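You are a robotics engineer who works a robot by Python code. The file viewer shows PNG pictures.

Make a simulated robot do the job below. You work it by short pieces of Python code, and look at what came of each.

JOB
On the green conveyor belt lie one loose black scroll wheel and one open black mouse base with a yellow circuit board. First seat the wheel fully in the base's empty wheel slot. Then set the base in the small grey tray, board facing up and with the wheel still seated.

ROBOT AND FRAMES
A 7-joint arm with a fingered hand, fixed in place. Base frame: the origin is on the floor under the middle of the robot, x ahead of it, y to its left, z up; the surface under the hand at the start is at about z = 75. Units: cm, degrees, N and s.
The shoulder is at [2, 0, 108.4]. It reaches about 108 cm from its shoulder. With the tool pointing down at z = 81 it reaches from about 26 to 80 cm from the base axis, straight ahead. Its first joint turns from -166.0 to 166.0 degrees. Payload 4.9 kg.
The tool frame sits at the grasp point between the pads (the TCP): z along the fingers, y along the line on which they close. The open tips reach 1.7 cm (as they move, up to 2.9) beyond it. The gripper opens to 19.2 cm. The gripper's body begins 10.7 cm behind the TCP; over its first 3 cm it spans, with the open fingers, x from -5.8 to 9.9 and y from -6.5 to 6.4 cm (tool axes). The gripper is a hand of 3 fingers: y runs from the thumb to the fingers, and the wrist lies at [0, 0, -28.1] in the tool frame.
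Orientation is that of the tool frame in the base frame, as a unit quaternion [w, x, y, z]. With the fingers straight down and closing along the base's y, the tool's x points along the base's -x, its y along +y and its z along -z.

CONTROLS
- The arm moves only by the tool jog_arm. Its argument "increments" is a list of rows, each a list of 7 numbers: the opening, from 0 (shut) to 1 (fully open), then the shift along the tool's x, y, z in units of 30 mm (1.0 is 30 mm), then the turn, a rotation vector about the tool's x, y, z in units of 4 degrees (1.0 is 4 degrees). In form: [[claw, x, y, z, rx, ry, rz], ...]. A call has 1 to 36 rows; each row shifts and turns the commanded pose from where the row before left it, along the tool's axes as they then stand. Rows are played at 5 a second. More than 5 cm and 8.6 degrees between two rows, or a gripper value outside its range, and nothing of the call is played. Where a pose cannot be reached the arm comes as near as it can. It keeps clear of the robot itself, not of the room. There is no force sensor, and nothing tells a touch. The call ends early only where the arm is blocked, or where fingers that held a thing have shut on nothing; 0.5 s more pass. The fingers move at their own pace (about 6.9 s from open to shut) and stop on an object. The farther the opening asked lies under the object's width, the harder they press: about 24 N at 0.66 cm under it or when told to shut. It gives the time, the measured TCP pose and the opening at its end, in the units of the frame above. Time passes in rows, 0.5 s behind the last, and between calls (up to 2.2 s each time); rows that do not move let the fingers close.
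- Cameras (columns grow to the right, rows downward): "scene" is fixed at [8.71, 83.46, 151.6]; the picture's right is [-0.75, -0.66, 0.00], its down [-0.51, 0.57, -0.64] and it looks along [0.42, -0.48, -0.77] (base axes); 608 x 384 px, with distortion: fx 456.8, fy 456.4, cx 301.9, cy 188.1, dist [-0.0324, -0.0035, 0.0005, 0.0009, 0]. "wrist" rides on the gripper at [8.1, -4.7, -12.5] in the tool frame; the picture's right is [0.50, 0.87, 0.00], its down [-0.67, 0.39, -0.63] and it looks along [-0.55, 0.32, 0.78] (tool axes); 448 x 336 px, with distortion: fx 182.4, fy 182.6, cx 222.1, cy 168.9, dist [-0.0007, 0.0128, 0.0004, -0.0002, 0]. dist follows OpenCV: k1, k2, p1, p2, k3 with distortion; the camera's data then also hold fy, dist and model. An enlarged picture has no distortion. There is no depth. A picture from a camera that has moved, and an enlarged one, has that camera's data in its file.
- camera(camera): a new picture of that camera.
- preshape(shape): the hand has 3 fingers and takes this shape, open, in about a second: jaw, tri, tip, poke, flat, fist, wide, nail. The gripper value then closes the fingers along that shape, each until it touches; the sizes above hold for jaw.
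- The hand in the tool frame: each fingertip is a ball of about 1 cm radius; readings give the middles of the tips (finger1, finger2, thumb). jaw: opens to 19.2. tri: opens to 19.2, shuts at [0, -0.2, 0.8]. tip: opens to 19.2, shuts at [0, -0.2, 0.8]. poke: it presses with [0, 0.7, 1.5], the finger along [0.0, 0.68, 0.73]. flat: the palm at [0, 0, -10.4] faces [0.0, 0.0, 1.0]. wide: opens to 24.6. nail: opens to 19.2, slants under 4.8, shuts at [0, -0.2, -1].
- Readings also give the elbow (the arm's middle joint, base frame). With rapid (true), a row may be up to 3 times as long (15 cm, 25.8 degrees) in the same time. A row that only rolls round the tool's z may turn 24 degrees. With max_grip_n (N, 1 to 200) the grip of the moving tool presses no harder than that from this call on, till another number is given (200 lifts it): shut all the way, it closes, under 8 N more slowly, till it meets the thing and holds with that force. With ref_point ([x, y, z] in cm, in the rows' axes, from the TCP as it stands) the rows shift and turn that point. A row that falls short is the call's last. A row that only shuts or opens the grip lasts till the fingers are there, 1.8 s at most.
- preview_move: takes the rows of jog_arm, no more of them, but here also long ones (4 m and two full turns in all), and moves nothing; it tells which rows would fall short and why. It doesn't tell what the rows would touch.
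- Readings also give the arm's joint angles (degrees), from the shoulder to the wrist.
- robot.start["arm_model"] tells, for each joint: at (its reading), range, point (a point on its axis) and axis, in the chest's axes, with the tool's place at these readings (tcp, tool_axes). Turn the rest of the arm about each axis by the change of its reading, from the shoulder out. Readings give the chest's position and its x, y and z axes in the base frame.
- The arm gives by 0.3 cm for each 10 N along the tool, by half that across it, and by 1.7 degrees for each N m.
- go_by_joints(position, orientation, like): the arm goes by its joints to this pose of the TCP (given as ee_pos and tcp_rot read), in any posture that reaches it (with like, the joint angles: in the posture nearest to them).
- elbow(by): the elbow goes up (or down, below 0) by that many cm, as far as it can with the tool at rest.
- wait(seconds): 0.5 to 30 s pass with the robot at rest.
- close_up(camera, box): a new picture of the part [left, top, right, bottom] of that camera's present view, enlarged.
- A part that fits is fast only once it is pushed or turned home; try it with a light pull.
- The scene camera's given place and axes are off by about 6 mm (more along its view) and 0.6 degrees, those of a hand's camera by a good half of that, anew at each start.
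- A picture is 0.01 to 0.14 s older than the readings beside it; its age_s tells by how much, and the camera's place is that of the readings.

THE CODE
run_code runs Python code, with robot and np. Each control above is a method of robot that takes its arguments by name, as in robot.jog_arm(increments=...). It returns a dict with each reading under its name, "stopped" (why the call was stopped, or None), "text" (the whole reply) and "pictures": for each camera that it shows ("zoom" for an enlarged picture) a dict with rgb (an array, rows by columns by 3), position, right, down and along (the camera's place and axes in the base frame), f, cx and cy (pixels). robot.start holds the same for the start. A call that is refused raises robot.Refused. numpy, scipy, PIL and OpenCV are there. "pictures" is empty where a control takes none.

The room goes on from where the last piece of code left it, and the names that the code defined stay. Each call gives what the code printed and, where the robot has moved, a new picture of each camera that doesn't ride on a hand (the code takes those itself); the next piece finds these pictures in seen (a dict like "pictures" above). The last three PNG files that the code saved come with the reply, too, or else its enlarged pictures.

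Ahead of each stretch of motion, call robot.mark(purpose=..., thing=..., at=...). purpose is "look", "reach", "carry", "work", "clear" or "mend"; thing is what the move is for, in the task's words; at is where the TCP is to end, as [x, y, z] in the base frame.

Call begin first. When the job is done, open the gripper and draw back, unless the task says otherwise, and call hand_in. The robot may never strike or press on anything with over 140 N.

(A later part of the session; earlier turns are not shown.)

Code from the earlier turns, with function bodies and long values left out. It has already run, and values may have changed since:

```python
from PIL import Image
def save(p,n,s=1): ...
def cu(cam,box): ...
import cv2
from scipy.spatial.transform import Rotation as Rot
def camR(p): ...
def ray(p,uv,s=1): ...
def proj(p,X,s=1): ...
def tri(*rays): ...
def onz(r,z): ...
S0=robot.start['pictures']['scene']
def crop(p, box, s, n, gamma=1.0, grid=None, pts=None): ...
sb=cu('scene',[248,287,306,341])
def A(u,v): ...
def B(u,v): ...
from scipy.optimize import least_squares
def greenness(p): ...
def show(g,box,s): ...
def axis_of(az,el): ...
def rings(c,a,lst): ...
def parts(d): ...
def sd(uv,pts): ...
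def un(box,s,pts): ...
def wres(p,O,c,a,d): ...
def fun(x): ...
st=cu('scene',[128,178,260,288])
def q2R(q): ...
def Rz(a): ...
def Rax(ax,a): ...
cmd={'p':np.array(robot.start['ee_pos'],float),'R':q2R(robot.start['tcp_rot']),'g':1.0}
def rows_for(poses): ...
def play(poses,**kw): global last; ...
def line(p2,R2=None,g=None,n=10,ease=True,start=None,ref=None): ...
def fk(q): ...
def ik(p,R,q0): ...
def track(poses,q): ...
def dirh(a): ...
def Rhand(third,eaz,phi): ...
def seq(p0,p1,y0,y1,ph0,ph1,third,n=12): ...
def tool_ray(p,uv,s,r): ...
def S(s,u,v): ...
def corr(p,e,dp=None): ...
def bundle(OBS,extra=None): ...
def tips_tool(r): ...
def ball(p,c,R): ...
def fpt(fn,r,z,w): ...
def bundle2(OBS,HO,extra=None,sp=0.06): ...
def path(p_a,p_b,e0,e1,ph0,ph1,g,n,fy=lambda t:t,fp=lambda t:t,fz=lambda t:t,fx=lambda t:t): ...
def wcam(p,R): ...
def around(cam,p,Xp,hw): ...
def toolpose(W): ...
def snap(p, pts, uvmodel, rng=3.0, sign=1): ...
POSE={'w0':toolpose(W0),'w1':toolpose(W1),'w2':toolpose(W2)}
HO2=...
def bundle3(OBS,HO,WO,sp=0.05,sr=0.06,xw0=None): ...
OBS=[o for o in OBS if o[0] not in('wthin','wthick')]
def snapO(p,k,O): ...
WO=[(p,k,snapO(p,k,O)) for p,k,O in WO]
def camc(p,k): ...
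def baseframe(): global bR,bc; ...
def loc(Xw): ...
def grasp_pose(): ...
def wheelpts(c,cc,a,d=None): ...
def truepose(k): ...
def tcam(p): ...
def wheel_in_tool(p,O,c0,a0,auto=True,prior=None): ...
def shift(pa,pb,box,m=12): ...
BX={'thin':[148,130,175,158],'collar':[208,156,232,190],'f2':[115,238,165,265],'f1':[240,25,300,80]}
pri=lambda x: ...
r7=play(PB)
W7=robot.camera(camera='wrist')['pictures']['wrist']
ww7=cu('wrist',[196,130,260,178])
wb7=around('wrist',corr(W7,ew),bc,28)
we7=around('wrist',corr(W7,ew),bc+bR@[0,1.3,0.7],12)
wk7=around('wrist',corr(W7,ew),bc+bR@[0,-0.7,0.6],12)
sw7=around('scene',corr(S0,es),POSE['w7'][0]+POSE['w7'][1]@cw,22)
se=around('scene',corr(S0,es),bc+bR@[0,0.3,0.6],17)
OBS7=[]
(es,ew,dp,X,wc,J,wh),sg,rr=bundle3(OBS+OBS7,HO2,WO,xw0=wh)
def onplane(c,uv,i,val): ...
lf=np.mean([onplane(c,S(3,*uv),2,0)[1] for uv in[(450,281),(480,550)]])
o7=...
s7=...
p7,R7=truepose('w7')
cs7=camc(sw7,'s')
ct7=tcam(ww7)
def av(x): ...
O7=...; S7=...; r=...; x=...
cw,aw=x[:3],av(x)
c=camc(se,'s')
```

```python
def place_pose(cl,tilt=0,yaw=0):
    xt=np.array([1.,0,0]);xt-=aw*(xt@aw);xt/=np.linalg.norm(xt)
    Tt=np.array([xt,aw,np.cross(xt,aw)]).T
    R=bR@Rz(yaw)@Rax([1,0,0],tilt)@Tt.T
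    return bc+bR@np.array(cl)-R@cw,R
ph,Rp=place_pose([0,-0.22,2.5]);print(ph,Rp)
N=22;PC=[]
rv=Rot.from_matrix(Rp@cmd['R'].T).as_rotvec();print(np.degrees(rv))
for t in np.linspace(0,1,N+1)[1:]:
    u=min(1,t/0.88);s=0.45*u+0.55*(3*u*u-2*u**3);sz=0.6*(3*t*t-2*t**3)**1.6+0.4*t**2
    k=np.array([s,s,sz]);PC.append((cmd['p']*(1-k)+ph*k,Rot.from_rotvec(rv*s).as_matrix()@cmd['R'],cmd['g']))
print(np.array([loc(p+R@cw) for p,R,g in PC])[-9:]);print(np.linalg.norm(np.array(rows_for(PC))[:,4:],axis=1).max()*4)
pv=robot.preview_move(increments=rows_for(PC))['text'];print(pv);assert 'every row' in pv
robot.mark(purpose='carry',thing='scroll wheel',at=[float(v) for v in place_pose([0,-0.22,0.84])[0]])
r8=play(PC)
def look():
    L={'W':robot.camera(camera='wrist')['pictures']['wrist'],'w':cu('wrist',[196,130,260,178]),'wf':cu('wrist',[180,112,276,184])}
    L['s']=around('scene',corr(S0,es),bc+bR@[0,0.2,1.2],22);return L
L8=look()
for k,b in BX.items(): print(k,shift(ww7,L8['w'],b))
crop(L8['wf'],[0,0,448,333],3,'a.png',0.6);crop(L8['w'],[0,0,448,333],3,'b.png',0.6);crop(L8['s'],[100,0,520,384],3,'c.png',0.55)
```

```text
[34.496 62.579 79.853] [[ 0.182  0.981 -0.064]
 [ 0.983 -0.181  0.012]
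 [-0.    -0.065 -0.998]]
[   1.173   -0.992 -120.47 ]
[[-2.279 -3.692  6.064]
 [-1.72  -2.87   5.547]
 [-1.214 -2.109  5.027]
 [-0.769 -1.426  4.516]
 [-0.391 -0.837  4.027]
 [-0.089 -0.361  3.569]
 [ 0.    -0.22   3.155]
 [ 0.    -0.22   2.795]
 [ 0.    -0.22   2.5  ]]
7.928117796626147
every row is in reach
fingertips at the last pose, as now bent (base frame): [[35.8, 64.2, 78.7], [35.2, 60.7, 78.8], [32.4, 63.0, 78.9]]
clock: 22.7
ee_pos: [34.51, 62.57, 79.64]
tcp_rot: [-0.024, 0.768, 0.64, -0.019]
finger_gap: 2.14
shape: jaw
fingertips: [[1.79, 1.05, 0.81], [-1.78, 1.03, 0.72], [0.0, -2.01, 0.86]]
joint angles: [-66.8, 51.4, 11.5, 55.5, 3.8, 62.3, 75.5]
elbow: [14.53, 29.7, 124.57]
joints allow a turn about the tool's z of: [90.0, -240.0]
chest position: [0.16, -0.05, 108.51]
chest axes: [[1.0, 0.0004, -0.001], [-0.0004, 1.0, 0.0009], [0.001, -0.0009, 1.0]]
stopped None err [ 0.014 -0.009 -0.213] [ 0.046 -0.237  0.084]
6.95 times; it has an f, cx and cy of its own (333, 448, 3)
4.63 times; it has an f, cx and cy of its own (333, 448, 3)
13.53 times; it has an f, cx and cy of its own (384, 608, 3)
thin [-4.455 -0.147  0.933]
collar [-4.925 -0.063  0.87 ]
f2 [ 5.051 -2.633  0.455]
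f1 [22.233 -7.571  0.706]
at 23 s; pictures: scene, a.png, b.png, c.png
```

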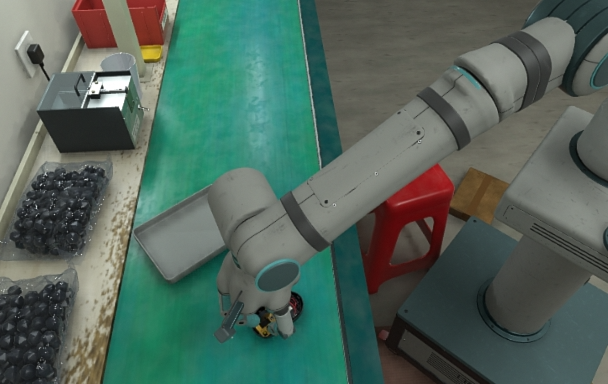

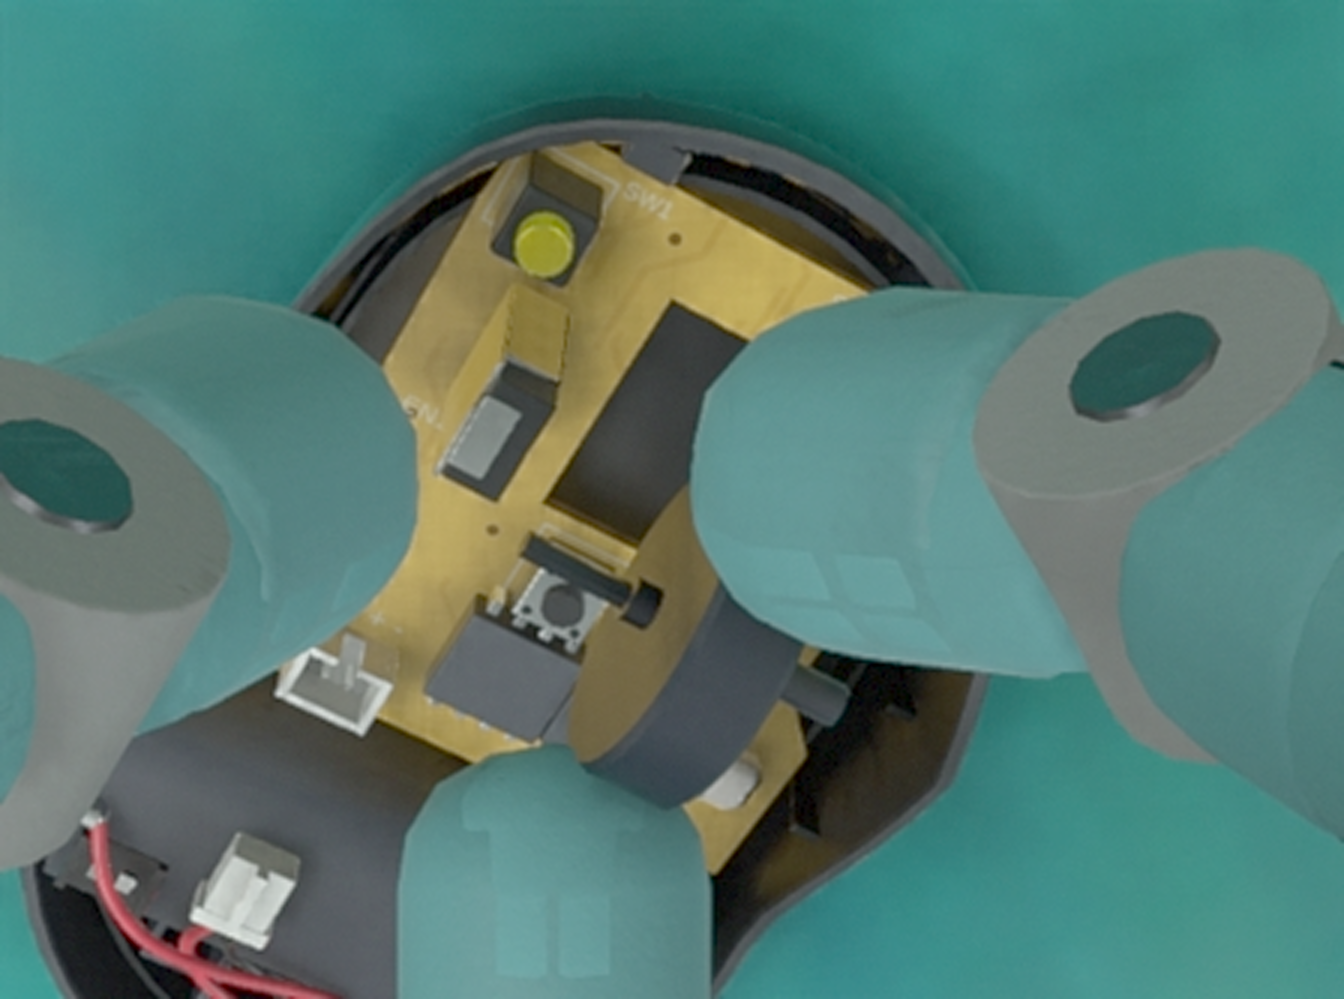

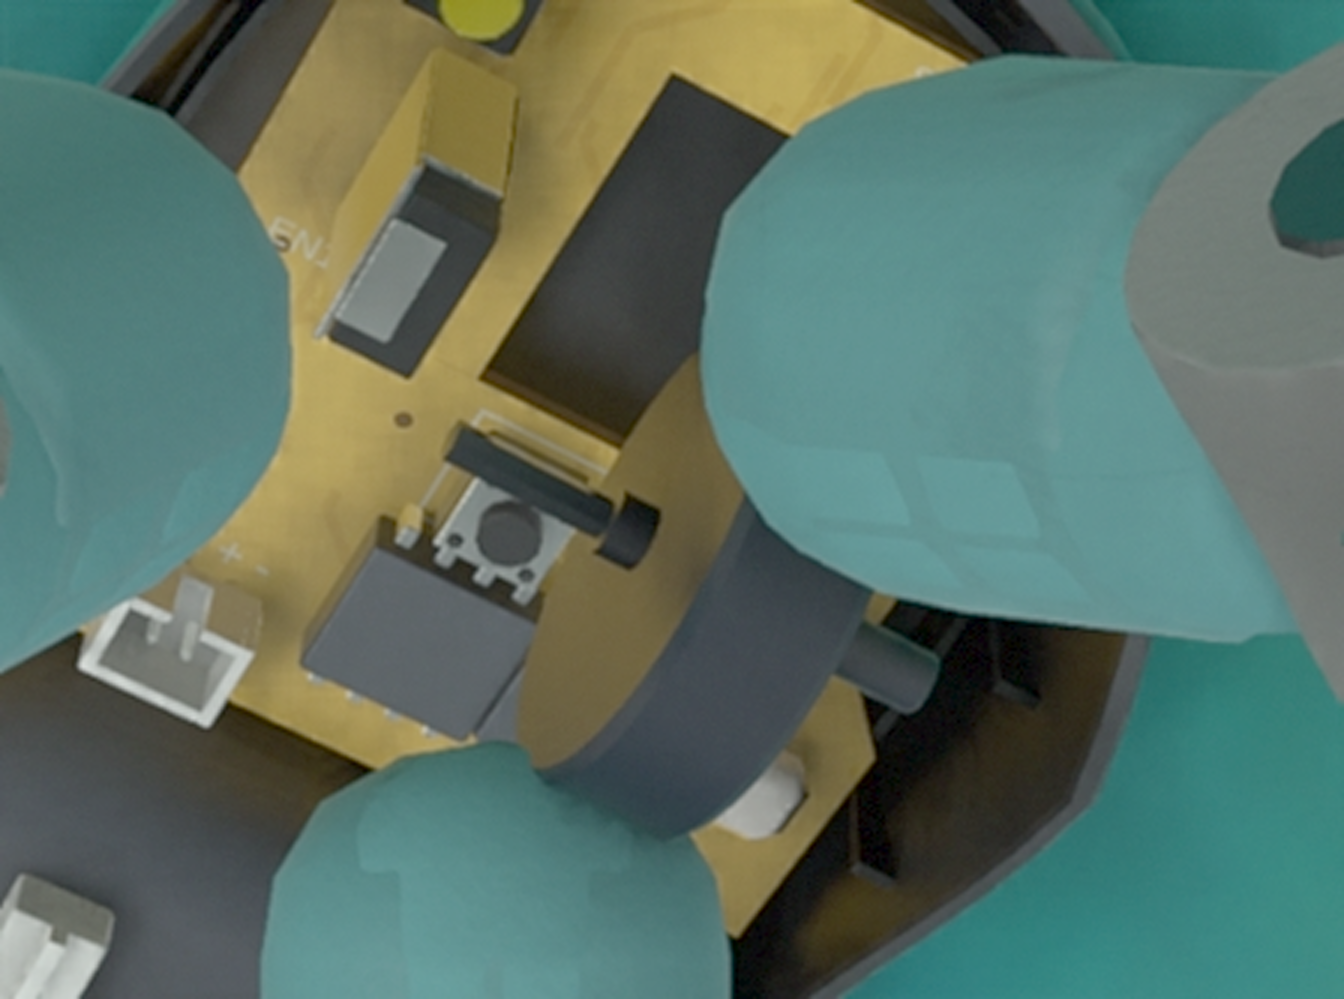

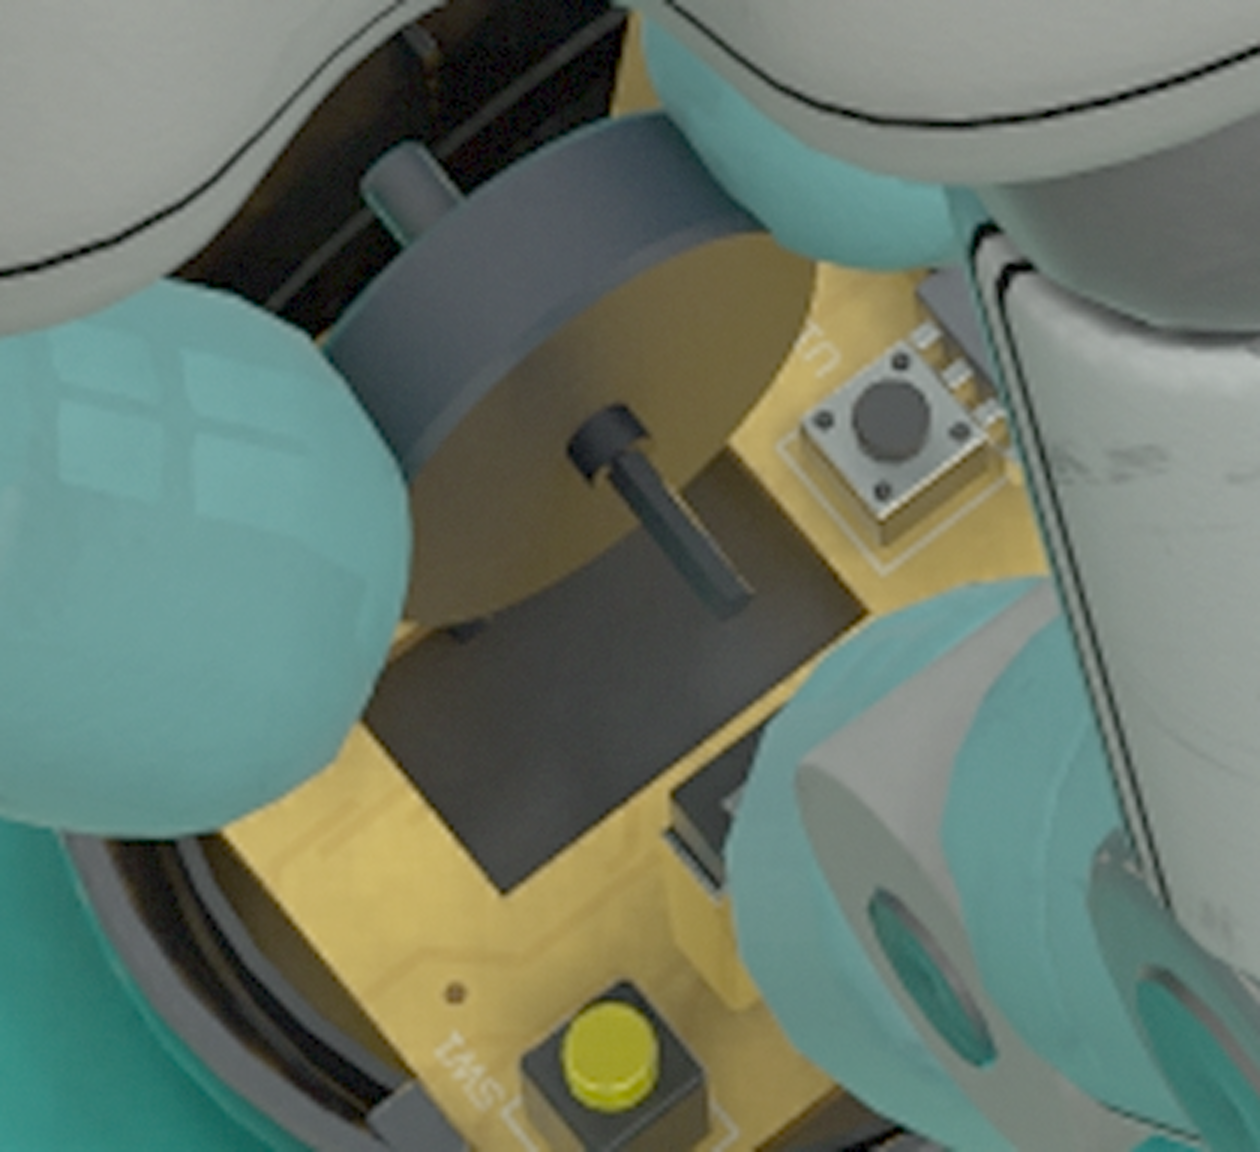

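```python
POSE['w8']=toolpose(L8['W']);dp['w8']=np.zeros(6)
OBS8=[]
for k,uv in {'slotFL':(672,72),'slotRL':(479,379),'via1':(403,419),'dpi':(508,538),'eTF':(497,234),'eTR':(409,378),'pFI':(447,243),'pFO':(396,219),'pRI':(387,343),'pRO':(335,319),'riv1':(455,540),'riv2':(526,575),'chipRLt':(300,665),'chipFLt':(378,544)}.items(): OBS8.append((k,L8['w'],'w8',S(3,*uv),0.7))
for k,uv in {'via2':(675,239),'sw1':(542,252),'via1':(492,529),'b3':(126,883)}.items(): OBS8.append((k,L8['wf'],'w8',S(3,*uv),0.5 if k!='b3' else 1.5))
for k,uv in {'slotFL':(449,863),'slotRL':(864,546),'slotRR':(677,316),'slotFR':(261,630),'via1':(982,524),'via2':(393,971),'via3':(486,161),'via4':(617,79),'via5':(655,126),'via7':(1141,717),'via8':(161,677),'dpi':(888,326),'eTF':(635,746),'eTR':(823,606),'pFI':(694,756),'pFO':(739,814),'pRI':(823,661),'pRO':(869,718),'riv1':(966,344),'riv2':(900,264),'sw1':(566,1033),'sw2':(68,408),'btnmid':(396,317),'hole':(196,335),'forkR':(503,293),'forkF':(388,377),'chipFLt':(1069,372),'chipRLt':(1248,238)}.items(): OBS8.append((k,se,'s',A(*uv),0.8))
for k,uv in {'slotFL':(275,764),'slotRL':(205,218),'via1':(272,68),'via2':(371,846),'eTR':(733,500),'pRI':(824,518),'pRO':(942,476),'pFI':(841,693),'pFO':(957,651)}.items(): OBS8.append((k,we7,'w7',S(3,*uv),0.9))
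for k,uv in {'slotFL':(1108,486),'slotRR':(551,124),'via2':(1200,568),'via8':(628,769),'via3':(183,316),'via4':(170,146),'via5':(266,108),'hole':(216,682),'forkR':(775,515),'forkF':(798,666)}.items(): OBS8.append((k,wk7,'w7',S(3,*uv),0.9))
(es,ew,dp,X,wc,J,wh),sg,rr=bundle3(OBS+OBS7+OBS8,HO2,WO,xw0=wh)
baseframe();print(bc,np.degrees(np.arctan2(bR[1,0],bR[0,0])),es,ew,wh,dp['w8'])
for k in X:
    if k[0]!='t': print(k,loc(X[k]),end='; ')
print()
for n,p,k,uv,s in OBS8[:17]: print(n,(proj(camc(p,k),X[n])[0]-uv).round(1),end='; ')
c=camc(we7,'w7');print()
for lf in(1.15,1.17): print([onplane(c,S(3,*uv),1,lf) for uv in[(616,503),(664,540),(670,606),(623,570),(450,281),(480,550)]])
def rect(p,c,cc,a,name=None,res=250):
    n=np.cross(a,cc-np.array(c['position']));n/=np.linalg.norm(n)
    if n@bR[:,0]<0:n=-n
    s=np.arange(-1.4,1.6,1/res);v=np.arange(-0.5,0.5+1e-6,1/res)
    G=cc+s[None,:,None]*a+v[:,None,None]*n;uv=proj(c,G.reshape(-1,3)).reshape(len(v),len(s),2).astype(np.float32)
    return cv2.remap(np.asarray(p['rgb']).astype(np.float32),uv[...,0],uv[...,1],cv2.INTER_CUBIC),s,v,n
def showrect(ims,name):
    out=[]
    for im,s,v,n in ims:
        o=cv2.resize((np.clip(im/255,0,1)**0.5*255).astype(np.uint8),None,fx=1.8,fy=1.8).copy()
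        for sv in np.arange(-1.3,1.55,0.1):
            x=int((sv+1.4)*450);cv2.line(o,(x,0),(x,8),(255,255,255));cv2.putText(o,'%.1f'%sv,(x-14,20),0,.38,(255,255,255))
            for vv in(-.14,-.09,0,.09,.14): cv2.circle(o,(x,int(round((vv+.5)*450+.4))),1,(255,0,0),-1)
        out.append(o)
    Image.fromarray(np.vstack(out)).save(name)
p8,R8=truepose('w8');cc=p8+R8@(cw+[-0.03,-0.05,0]);aa=R8@aw;print(loc(cc),aa@bR)
showrect([rect(L8['w'],camc(L8['w'],'w8'),cc,aa),rect(L8['s'],camc(L8['s'],'s'),cc,aa)],'a.png')
```

```text
rms 0.57515155264445 max 7.075437348035076
[35.257 62.455 75.677] 80.49989557074353 [ 0.053 -0.176 -0.347  0.351  0.476  0.396] [ 0.169 -0.114  0.024 -0.057  0.162 -0.178] [ 61.622  36.47   76.009 -43.873  55.461   1.187   0.684   1.15    0.14    1.344   0.093] [ 0.014  0.001  0.019  0.011 -0.019 -0.101]
b1 [-4.445 -2.071  1.076]; b2 [-4.443 -1.829  1.076]; b3 [-5.24   2.296  1.092]; boss [-6.285 -1.272  0.401]; btnmid [-0.009 -1.013  0.673]; chipFL [-1.972  0.644  0.335]; chipFLt [-1.963  0.638  0.264]; chipRLt [-2.82   0.655  0.307]; dpi [-1.498  0.116  0.42 ]; eTF [0.439 1.174 1.273]; eTR [-0.435  1.175  1.275]; enc [0.013 1.492 1.308]; forkF [ 0.258 -0.659  1.131]; forkR [-0.281 -0.655  1.128]; hole [ 0.493 -1.703  0.04 ]; hole2 [-3.036  1.885  0.023]; pFI [0.302 1.358 1.314]; pFO [0.301 1.63  1.311]; pRI [-0.298  1.359  1.311]; pRO [-0.3    1.632  1.311]; post1 [-7.528 -0.052  0.413]; post2 [-7.525  0.297  0.411]; riv1 [-1.717  0.313  0.301]; riv2 [-1.716 -0.105  0.302]; sens [-2.399 -0.928  0.402]; slotFL [ 0.983  0.606 -0.006]; slotFR [ 0.991 -0.603 -0.004]; slotRL [-0.987  0.604  0.004]; slotRR [-0.988 -0.606  0.006]; sw1 [1.19  1.707 0.772]; sw2 [ 1.19  -1.487  0.761]; via1 [-1.392  0.814 -0.007]; via2 [ 1.401  0.81  -0.009]; via3 [-0.803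 -1.586  0.002]; via4 [-1.396 -1.535 -0.001]; via5 [-1.397 -1.284 -0.001]; via6 [-1.99   1.811 -0.013]; via7 [-1.392  1.813 -0.006]; via8 [ 1.396 -0.69  -0.004]; 
slotFL [0.5 0.4]; slotRL [-0.6  0.2]; via1 [ 0.1 -0. ]; dpi [-0.1  0.3]; eTF [0.3 0.6]; eTR [-0.3  0.1]; pFI [0.2 0.6]; pFO [-0.4 -0.5]; pRI [-0.2 -0.1]; pRO [-0.4 -0.8]; riv1 [-0. -0.]; riv2 [0.1 0.1]; chipRLt [-0.5 -0.8]; chipFLt [-0.2 -0.3]; via2 [0.7 0.2]; sw1 [ 0.8 -0. ]; via1 [0.1 0.3]; 
[array([-0.131,  1.15 ,  0.75 ]), array([-0.131,  1.15 ,  0.97 ]), array([0.103, 1.15 , 0.964]), array([0.105, 1.15 , 0.749]), array([-0.497,  1.15 ,  0.027]), array([0.468, 1.15 , 0.015])]
[array([-0.095,  1.17 ,  0.707]), array([-0.095,  1.17 ,  0.926]), array([0.139, 1.17 , 0.921]), array([0.141, 1.17 , 0.705]), array([-0.461,  1.17 , -0.018]), array([ 0.505,  1.17 , -0.03 ])]
[-0.067 -0.265  2.249] [ 0.003  1.    -0.002]
at 23 s; pictures: a.png
```

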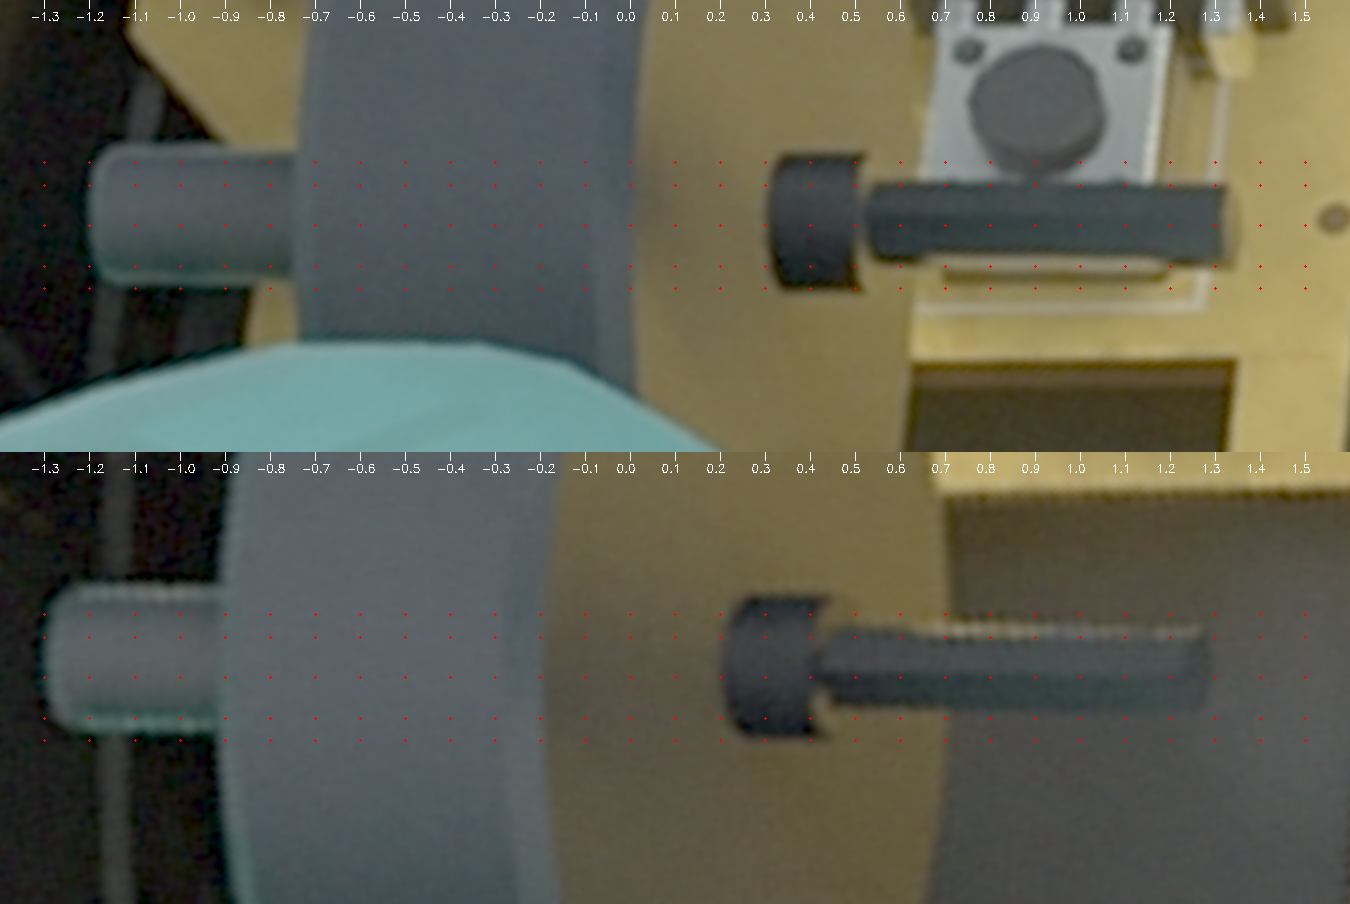

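```python
L9=look()
print(toolpose(L9['W'])[0]-cmd['p'],toolpose(L8['W'])[0]-cmd['p'],L8['w']['age_s'],L8['s']['age_s'],L9['w']['age_s'],L9['s']['age_s'])
print('wrist collar',shift(L8['w'],L9['w'],[195,158,225,194]),'enc',shift(L8['w'],L9['w'],[108,65,170,125]))
print('scene collar',shift(L8['s'],L9['s'],[283,128,322,168]),'dpi',shift(L8['s'],L9['s'],[365,115,425,190]))
c=camc(L8['s'],'s')
for k,uv in{'slotFL':(504,896),'slotRL':(869,611),'via2':(456,993),'dpi':(890,415),'riv1':(960,431),'sw1':(609,1046),'eTF':(670,795)}.items(): print(k,proj(c,X[k])[0]-A(*uv))
showrect([rect(L9['w'],camc(L8['w'],'w8'),cc,aa),rect(L9['s'],camc(L9['s'],'s'),cc,aa)],'a.png')
for c in(camc(L8['w'],'w8'),c): d=loc(c['position'])-loc(cc);print(d/np.linalg.norm(d))
```

```text
6.95 times; it has an f, cx and cy of its own (333, 448, 3)
4.63 times; it has an f, cx and cy of its own (333, 448, 3)
13.53 times; it has an f, cx and cy of its own (384, 608, 3)
[-0.006 -0.048 -0.315] [ 0.006 -0.018 -0.282] 0.034 0.026 0.044 0.026
wrist collar [6.071 0.44  0.926] enc [12.801  3.615  0.938]
scene collar [-3.001 -2.514  0.973] dpi [-12.577  -7.564   0.872]
slotFL [2.21  5.364]
slotRL [3.301 6.477]
via2 [1.317 5.131]
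dpi [3.572 6.661]
riv1 [3.302 6.208]
sw1 [1.884 5.333]
eTF [1.859 4.838]
[0.485 0.27  0.831]
[0.201 0.368 0.908]
at 24 s; pictures: a.png
```

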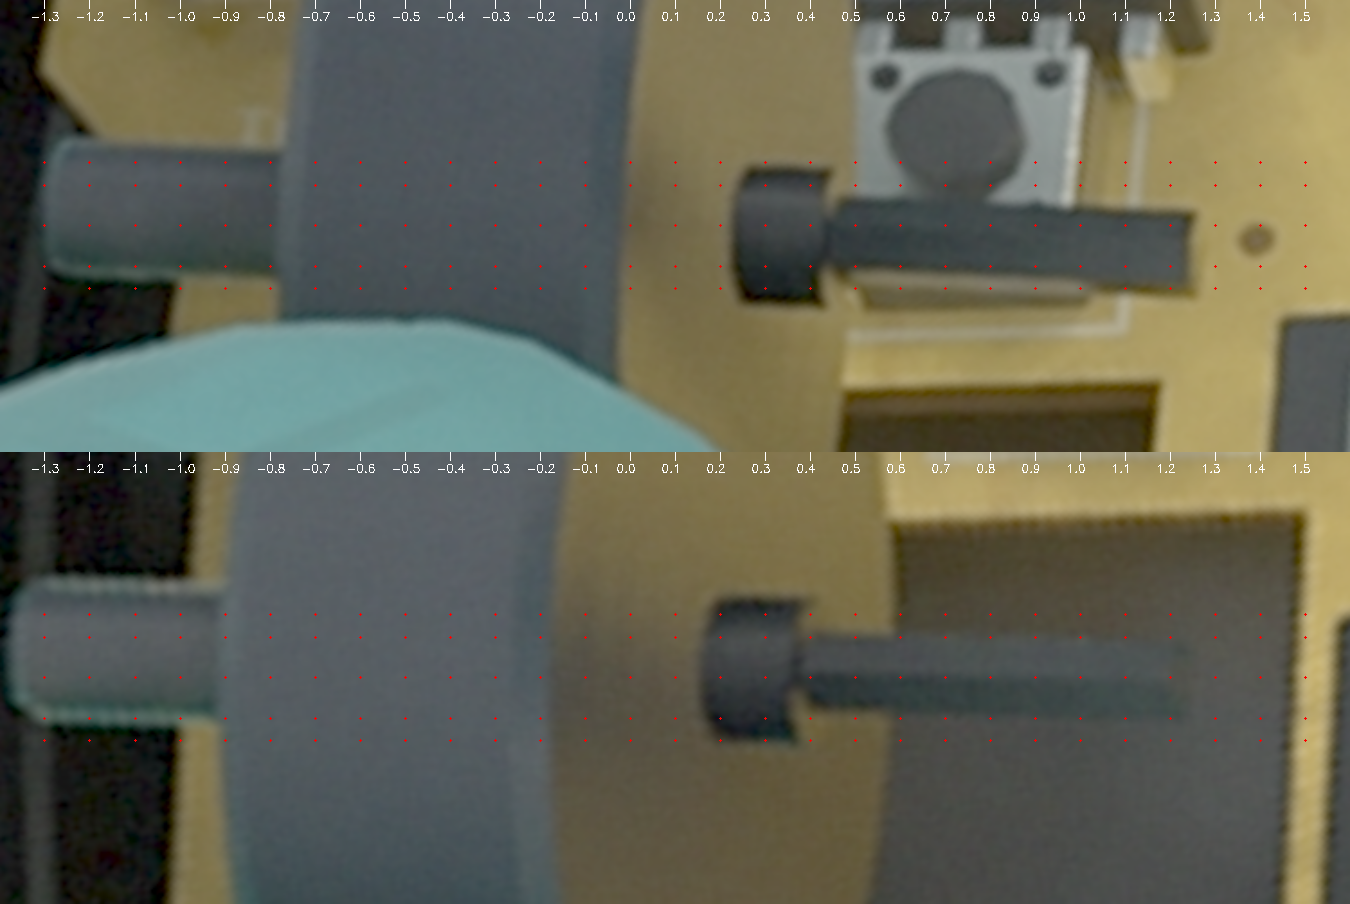

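```python
S9=robot.camera(camera='scene')['pictures']['scene']
st9=cu('scene',[128,178,260,288]);print('tray',shift(st,st9,[80,160,130,220]),shift(st,st9,[190,320,260,370]))
L10=look()
print('wrist collar',shift(L9['w'],L10['w'],[200,158,232,194],25),'enc',shift(L9['w'],L10['w'],[120,68,182,128],25))
print('scene collar',shift(L9['s'],L10['s'],[283,128,322,168],25),'dpi',shift(L9['s'],L10['s'],[355,110,410,180],25),shift(L8['s'],L9['s'],[365,115,425,190],25),shift(L8['s'],L9['s'],[240,280,290,345],25))
crop(L10['wf'],[0,0,448,333],3,'a.png',0.6);crop(L10['w'],[0,0,448,333],3,'b.png',0.6);crop(L10['s'],[100,0,520,384],3,'c.png',0.55)
print(toolpose(L10['W'])[0]-cmd['p'],fk(r8['joint angles'])[0]-cmd['p'],fk(r7['joint angles'])[0]-[48,48,87])
```

```text
3.47 times; it has an f, cx and cy of its own (384, 608, 3)
tray [0.083 0.109 0.989] [-0.167 -0.174  0.994]
6.95 times; it has an f, cx and cy of its own (333, 448, 3)
4.63 times; it has an f, cx and cy of its own (333, 448, 3)
13.53 times; it has an f, cx and cy of its own (384, 608, 3)
wrist collar [0.    0.004 1.   ] enc [-0.004 -0.003  1.   ]
scene collar [ 0.013 -0.021  0.999] dpi [-0.004  0.005  1.   ] [-12.379  -7.434   0.925] [-10.291  -5.793   0.992]
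[-0.006 -0.048 -0.315] [ 0.091  0.164 -0.644] [-0.076  0.207 -0.678]
at 24 s; pictures: a.png, b.png, c.png
```

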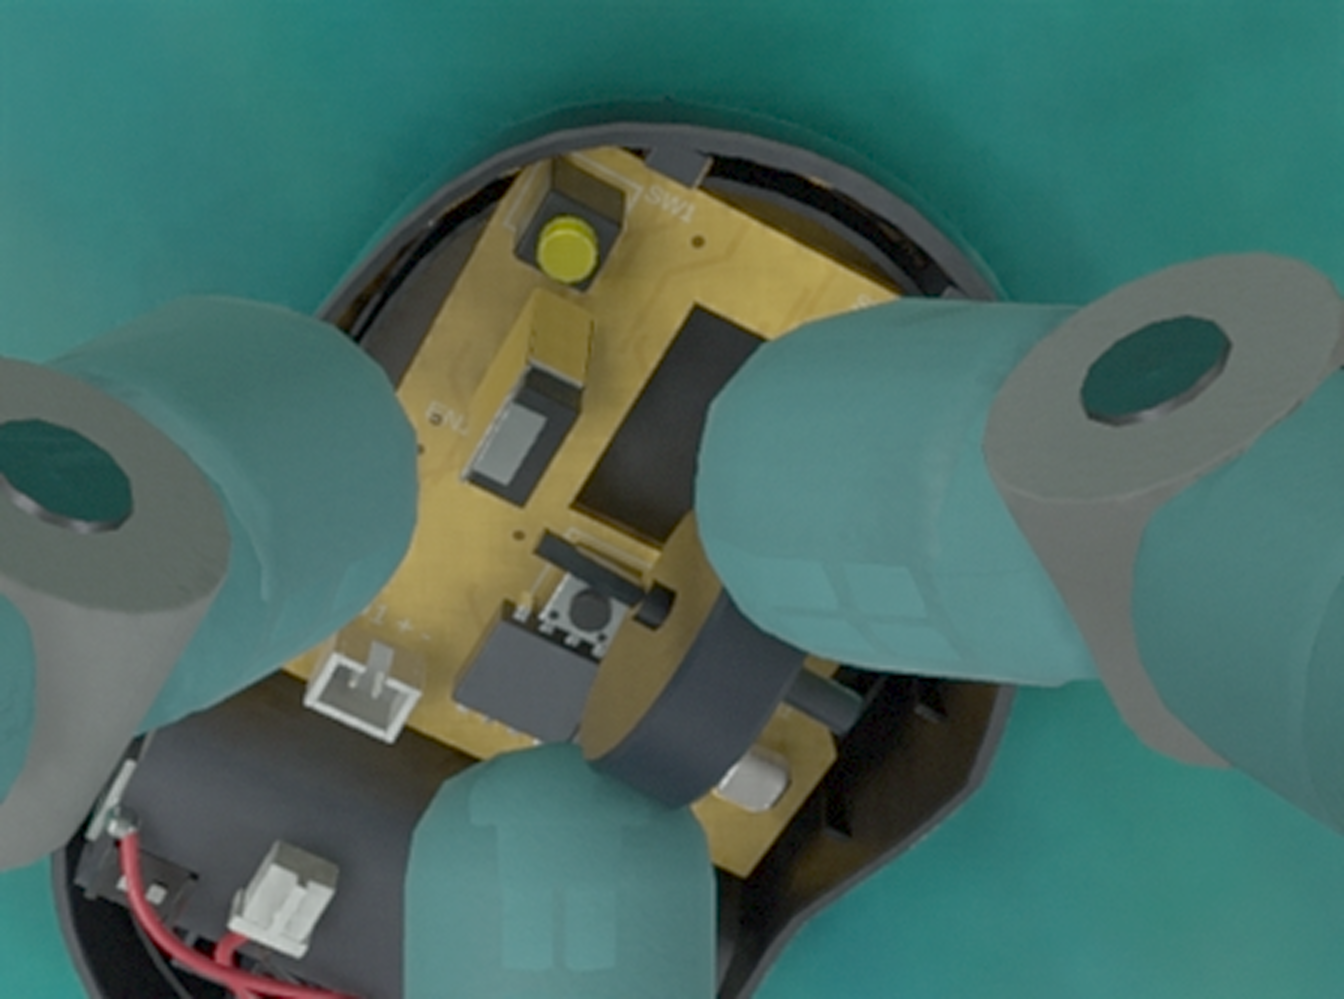

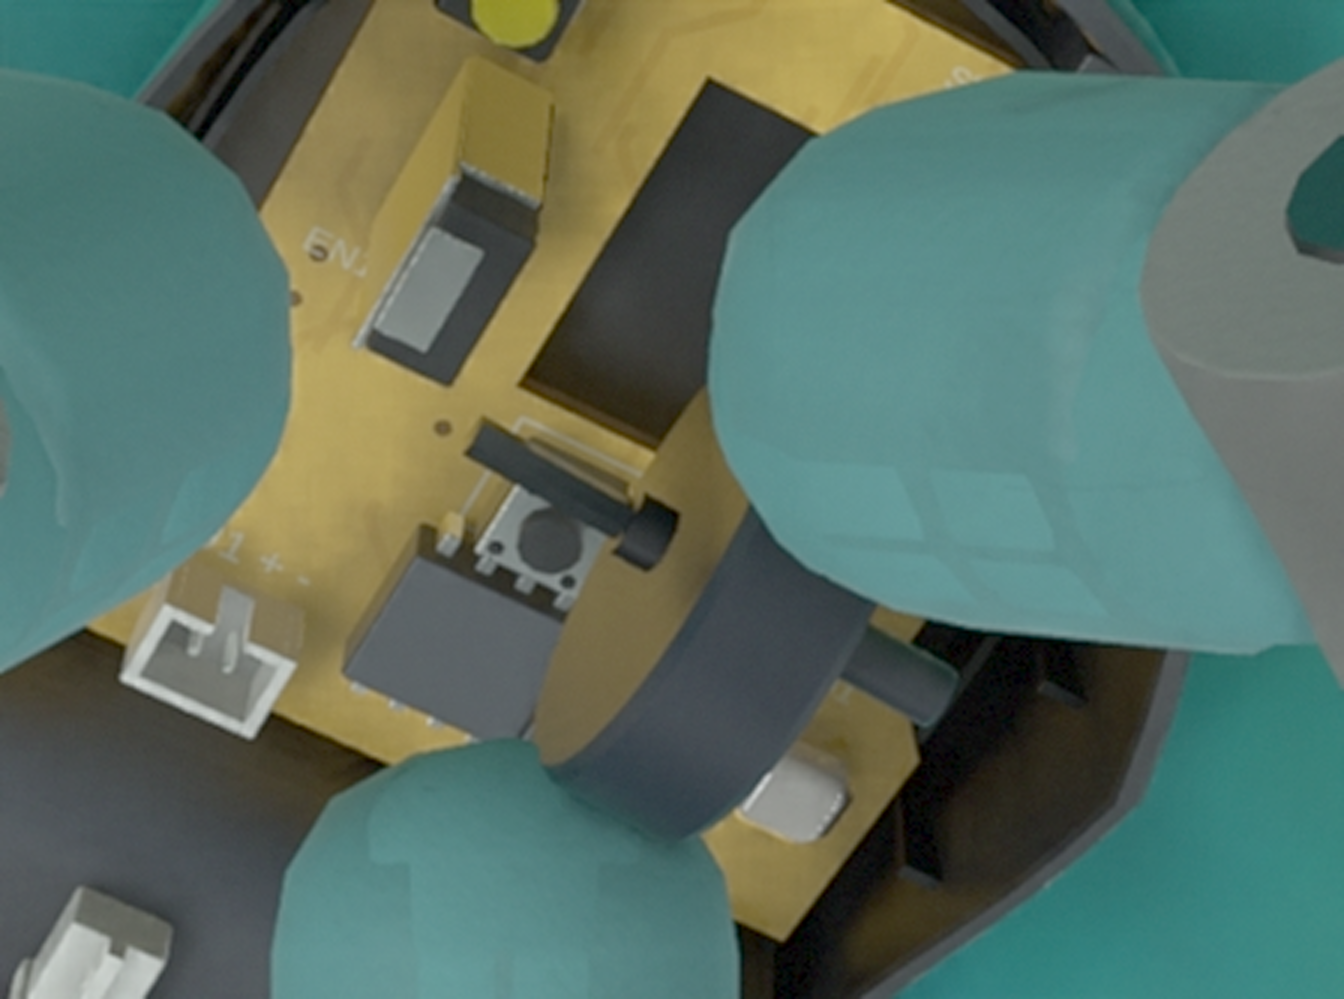

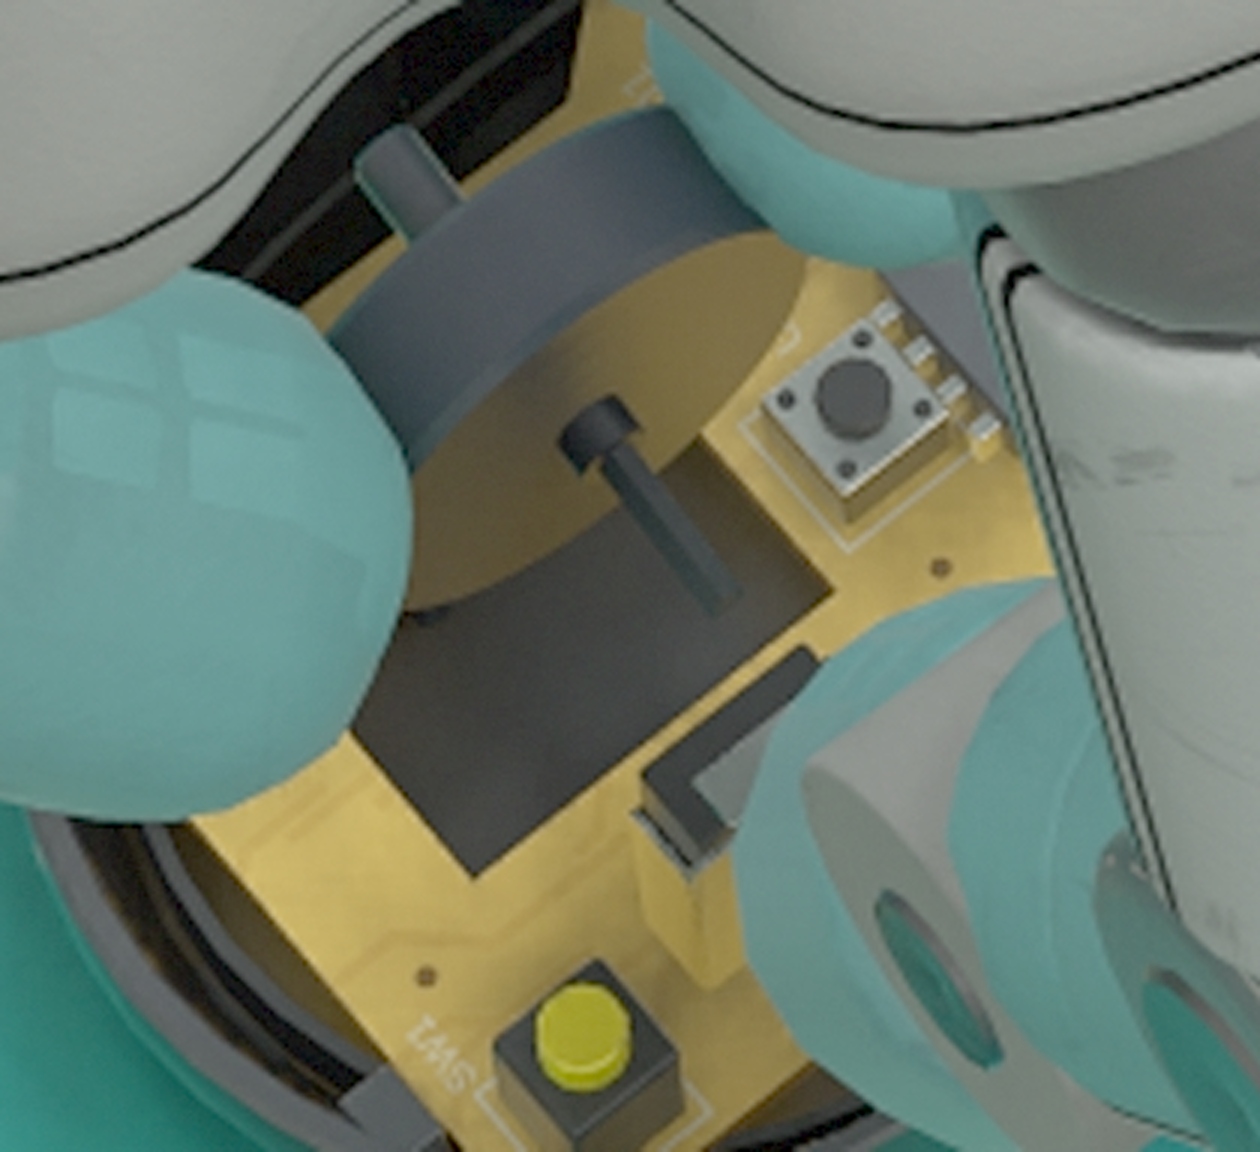

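```python
import inspect
# refit with the hover view's pose corrected for the base's shift
POSE_w8=POSE['w8']
sh=bR@np.array([0.02,0.085,0])
OBS8f=[(n,(dict(p,position=np.array(p['position'])+sh) if k=='w8' else p),k,uv,s) for n,p,k,uv,s in OBS8 if n not in('chipRLt','chipFLt','b3')]
POSE['w8']=(POSE_w8[0]+sh,POSE_w8[1])
(es,ew,dp,X,wc,J,wh),sg,rr=bundle3(OBS+OBS7+OBS8f,HO2,WO,xw0=wh)
baseframe();print(bc,es,ew,dp['w8'],wh)
XL={k:loc(X[k]) for k in X}
print({k:XL[k] for k in('eTF','eTR','btnmid','forkF','forkR','slotFL','slotRL')})
c=camc(we7,'w7')
for lf in(1.15,1.16,1.17): print([onplane(c,S(3,*uv),1,lf) for uv in[(616,503),(664,540),(670,606),(623,570),(450,281),(480,550)]])
def to_base(c,b):
    # camera expressed in the frame of the base, which has moved by b=(df,dl,yaw)
    Rb=bR@Rz(b[2]);q=dict(c);q['position']=(np.array(c['position'])-bc-bR@[b[0],b[1],0])@Rb;q['right'],q['down'],q['along']=(Rb.T@camR(c)).T;return q
def hand_cam(p,pt,Rt):
    c=tcam(p);q=dict(c);q['position']=pt+Rt@c['position'];q['right'],q['down'],q['along']=(Rt@camR(c)).T;return q
def register(L,fs,fw):
    cs=corr(L['s'],es)
    r=least_squares(lambda b:np.concatenate([proj(to_base(cs,b),XL[k])[0]-uv for k,uv in fs.items()]),[0,0,0],loss='soft_l1',f_scale=.7);b=r.x
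    pt,Rt=toolpose(L['W'])
    def hp(x): return pt+x[:3],Rot.from_rotvec(np.radians(x[3:])).as_matrix()@Rt
    r2=least_squares(lambda x:np.concatenate([(proj(to_base(hand_cam(L[im],*hp(x)),b),XL[k])[0]-uv)/.4 for (im,k),uv in fw.items()]+[x[:3]/.1,x[3:]/.1]),np.zeros(6),loss='soft_l1',f_scale=1.5)
    L['b']=b;L['hand']=hp(r2.x);L['cs']=to_base(cs,b);L['cw']=to_base(hand_cam(L['w'],*L['hand']),b);L['cwf']=to_base(hand_cam(L['wf'],*L['hand']),b);L['fs']=fs;L['fw']=fw
    print('base',b,'rms',np.std(r.fun).round(2),len(fs),'| hand corr',r2.x,'rms',(np.std(r2.fun)*.4).round(2),len(fw),'hand-cmd',(L['hand'][0]-cmd['p'])@bR)
fs={k:A(*uv) for k,uv in{'slotFL':(473,879),'slotRL':(835,591),'via2':(427,976),'via1':(941,568),'dpi':(853,394),'riv1':(923,409),'riv2':(863,338),'sw1':(582,1027),'eTF':(640,776),'eTR':(805,644)}.items()}
fw={('w',k):S(3,*uv) for k,uv in{'slotFL':(710,76),'slotRL':(517,386),'via1':(443,428),'dpi':(550,545),'eTF':(536,243),'eTR':(450,387),'pFI':(484,252),'pFO':(434,227),'pRI':(425,353),'pRO':(372,329),'riv1':(496,548),'riv2':(567,581)}.items()}
fw.update({('wf',k):S(3,*uv) for k,uv in{'via2':(698,241),'sw1':(567,256),'via1':(518,535)}.items()})
register(L10,fs,fw)
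def rect(p,c,cc,a,res=250):
    n=np.cross(a,cc-np.array(c['position']));n/=np.linalg.norm(n)
    if n[0]<0:n=-n
    s=np.arange(-1.4,1.6,1/res);v=np.arange(-0.5,0.5+1e-6,1/res)
    G=cc+s[None,:,None]*a+v[:,None,None]*n;uv=proj(c,G.reshape(-1,3)).reshape(len(v),len(s),2).astype(np.float32)
    return cv2.remap(np.asarray(p['rgb']).astype(np.float32),uv[...,0],uv[...,1],cv2.INTER_CUBIC),s,v,n
def unit(v): v=np.array(v,float);return v/np.linalg.norm(v)
def view(L,cl,al,name='a.png'): showrect([rect(L['w'],L['cw'],cl,al),rect(L['s'],L['cs'],cl,al)],name)
cl=np.array([-0.1,-0.19,2.25]);al=unit([0.01,1,-0.07]);view(L10,cl,al)
```

```text
rms 0.4727895851399345 max 1.89642389110506
[35.213 62.493 75.684] [ 0.038 -0.188 -0.5    0.338  0.494  0.382] [ 0.155 -0.105 -0.017 -0.075  0.216 -0.186] [ 0.047  0.008  0.018 -0.    -0.015 -0.051] [ 61.604  36.48   76.023 -43.83   55.425   1.188   0.684   1.151   0.141   1.345   0.093]
{'eTF': array([0.441, 1.176, 1.278]), 'eTR': array([-0.436,  1.176,  1.278]), 'btnmid': array([-0.009, -1.015,  0.673]), 'forkF': array([ 0.259, -0.661,  1.132]), 'forkR': array([-0.282, -0.656,  1.128]), 'slotFL': array([ 0.985,  0.606, -0.005]), 'slotRL': array([-0.988,  0.604,  0.004])}
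[array([-0.134,  1.15 ,  0.756]), array([-0.134,  1.15 ,  0.975]), array([0.1 , 1.15, 0.97]), array([0.102, 1.15 , 0.754]), array([-0.501,  1.15 ,  0.032]), array([0.465, 1.15 , 0.02 ])]
[array([-0.116,  1.16 ,  0.734]), array([-0.116,  1.16 ,  0.953]), array([0.118, 1.16 , 0.948]), array([0.12 , 1.16 , 0.732]), array([-0.483,  1.16 ,  0.009]), array([ 0.484,  1.16 , -0.002])]
[array([-0.098,  1.17 ,  0.712]), array([-0.098,  1.17 ,  0.932]), array([0.136, 1.17 , 0.927]), array([0.139, 1.17 , 0.71 ]), array([-0.465,  1.17 , -0.013]), array([ 0.502,  1.17 , -0.025])]
base [ 0.05  -0.237  1.335] rms 0.42 10 | hand corr [ 0.039 -0.003 -0.012 -0.011 -0.091  0.086] rms 0.33 15 hand-cmd [-0.045 -0.041 -0.327]
at 24 s; pictures: a.png
```

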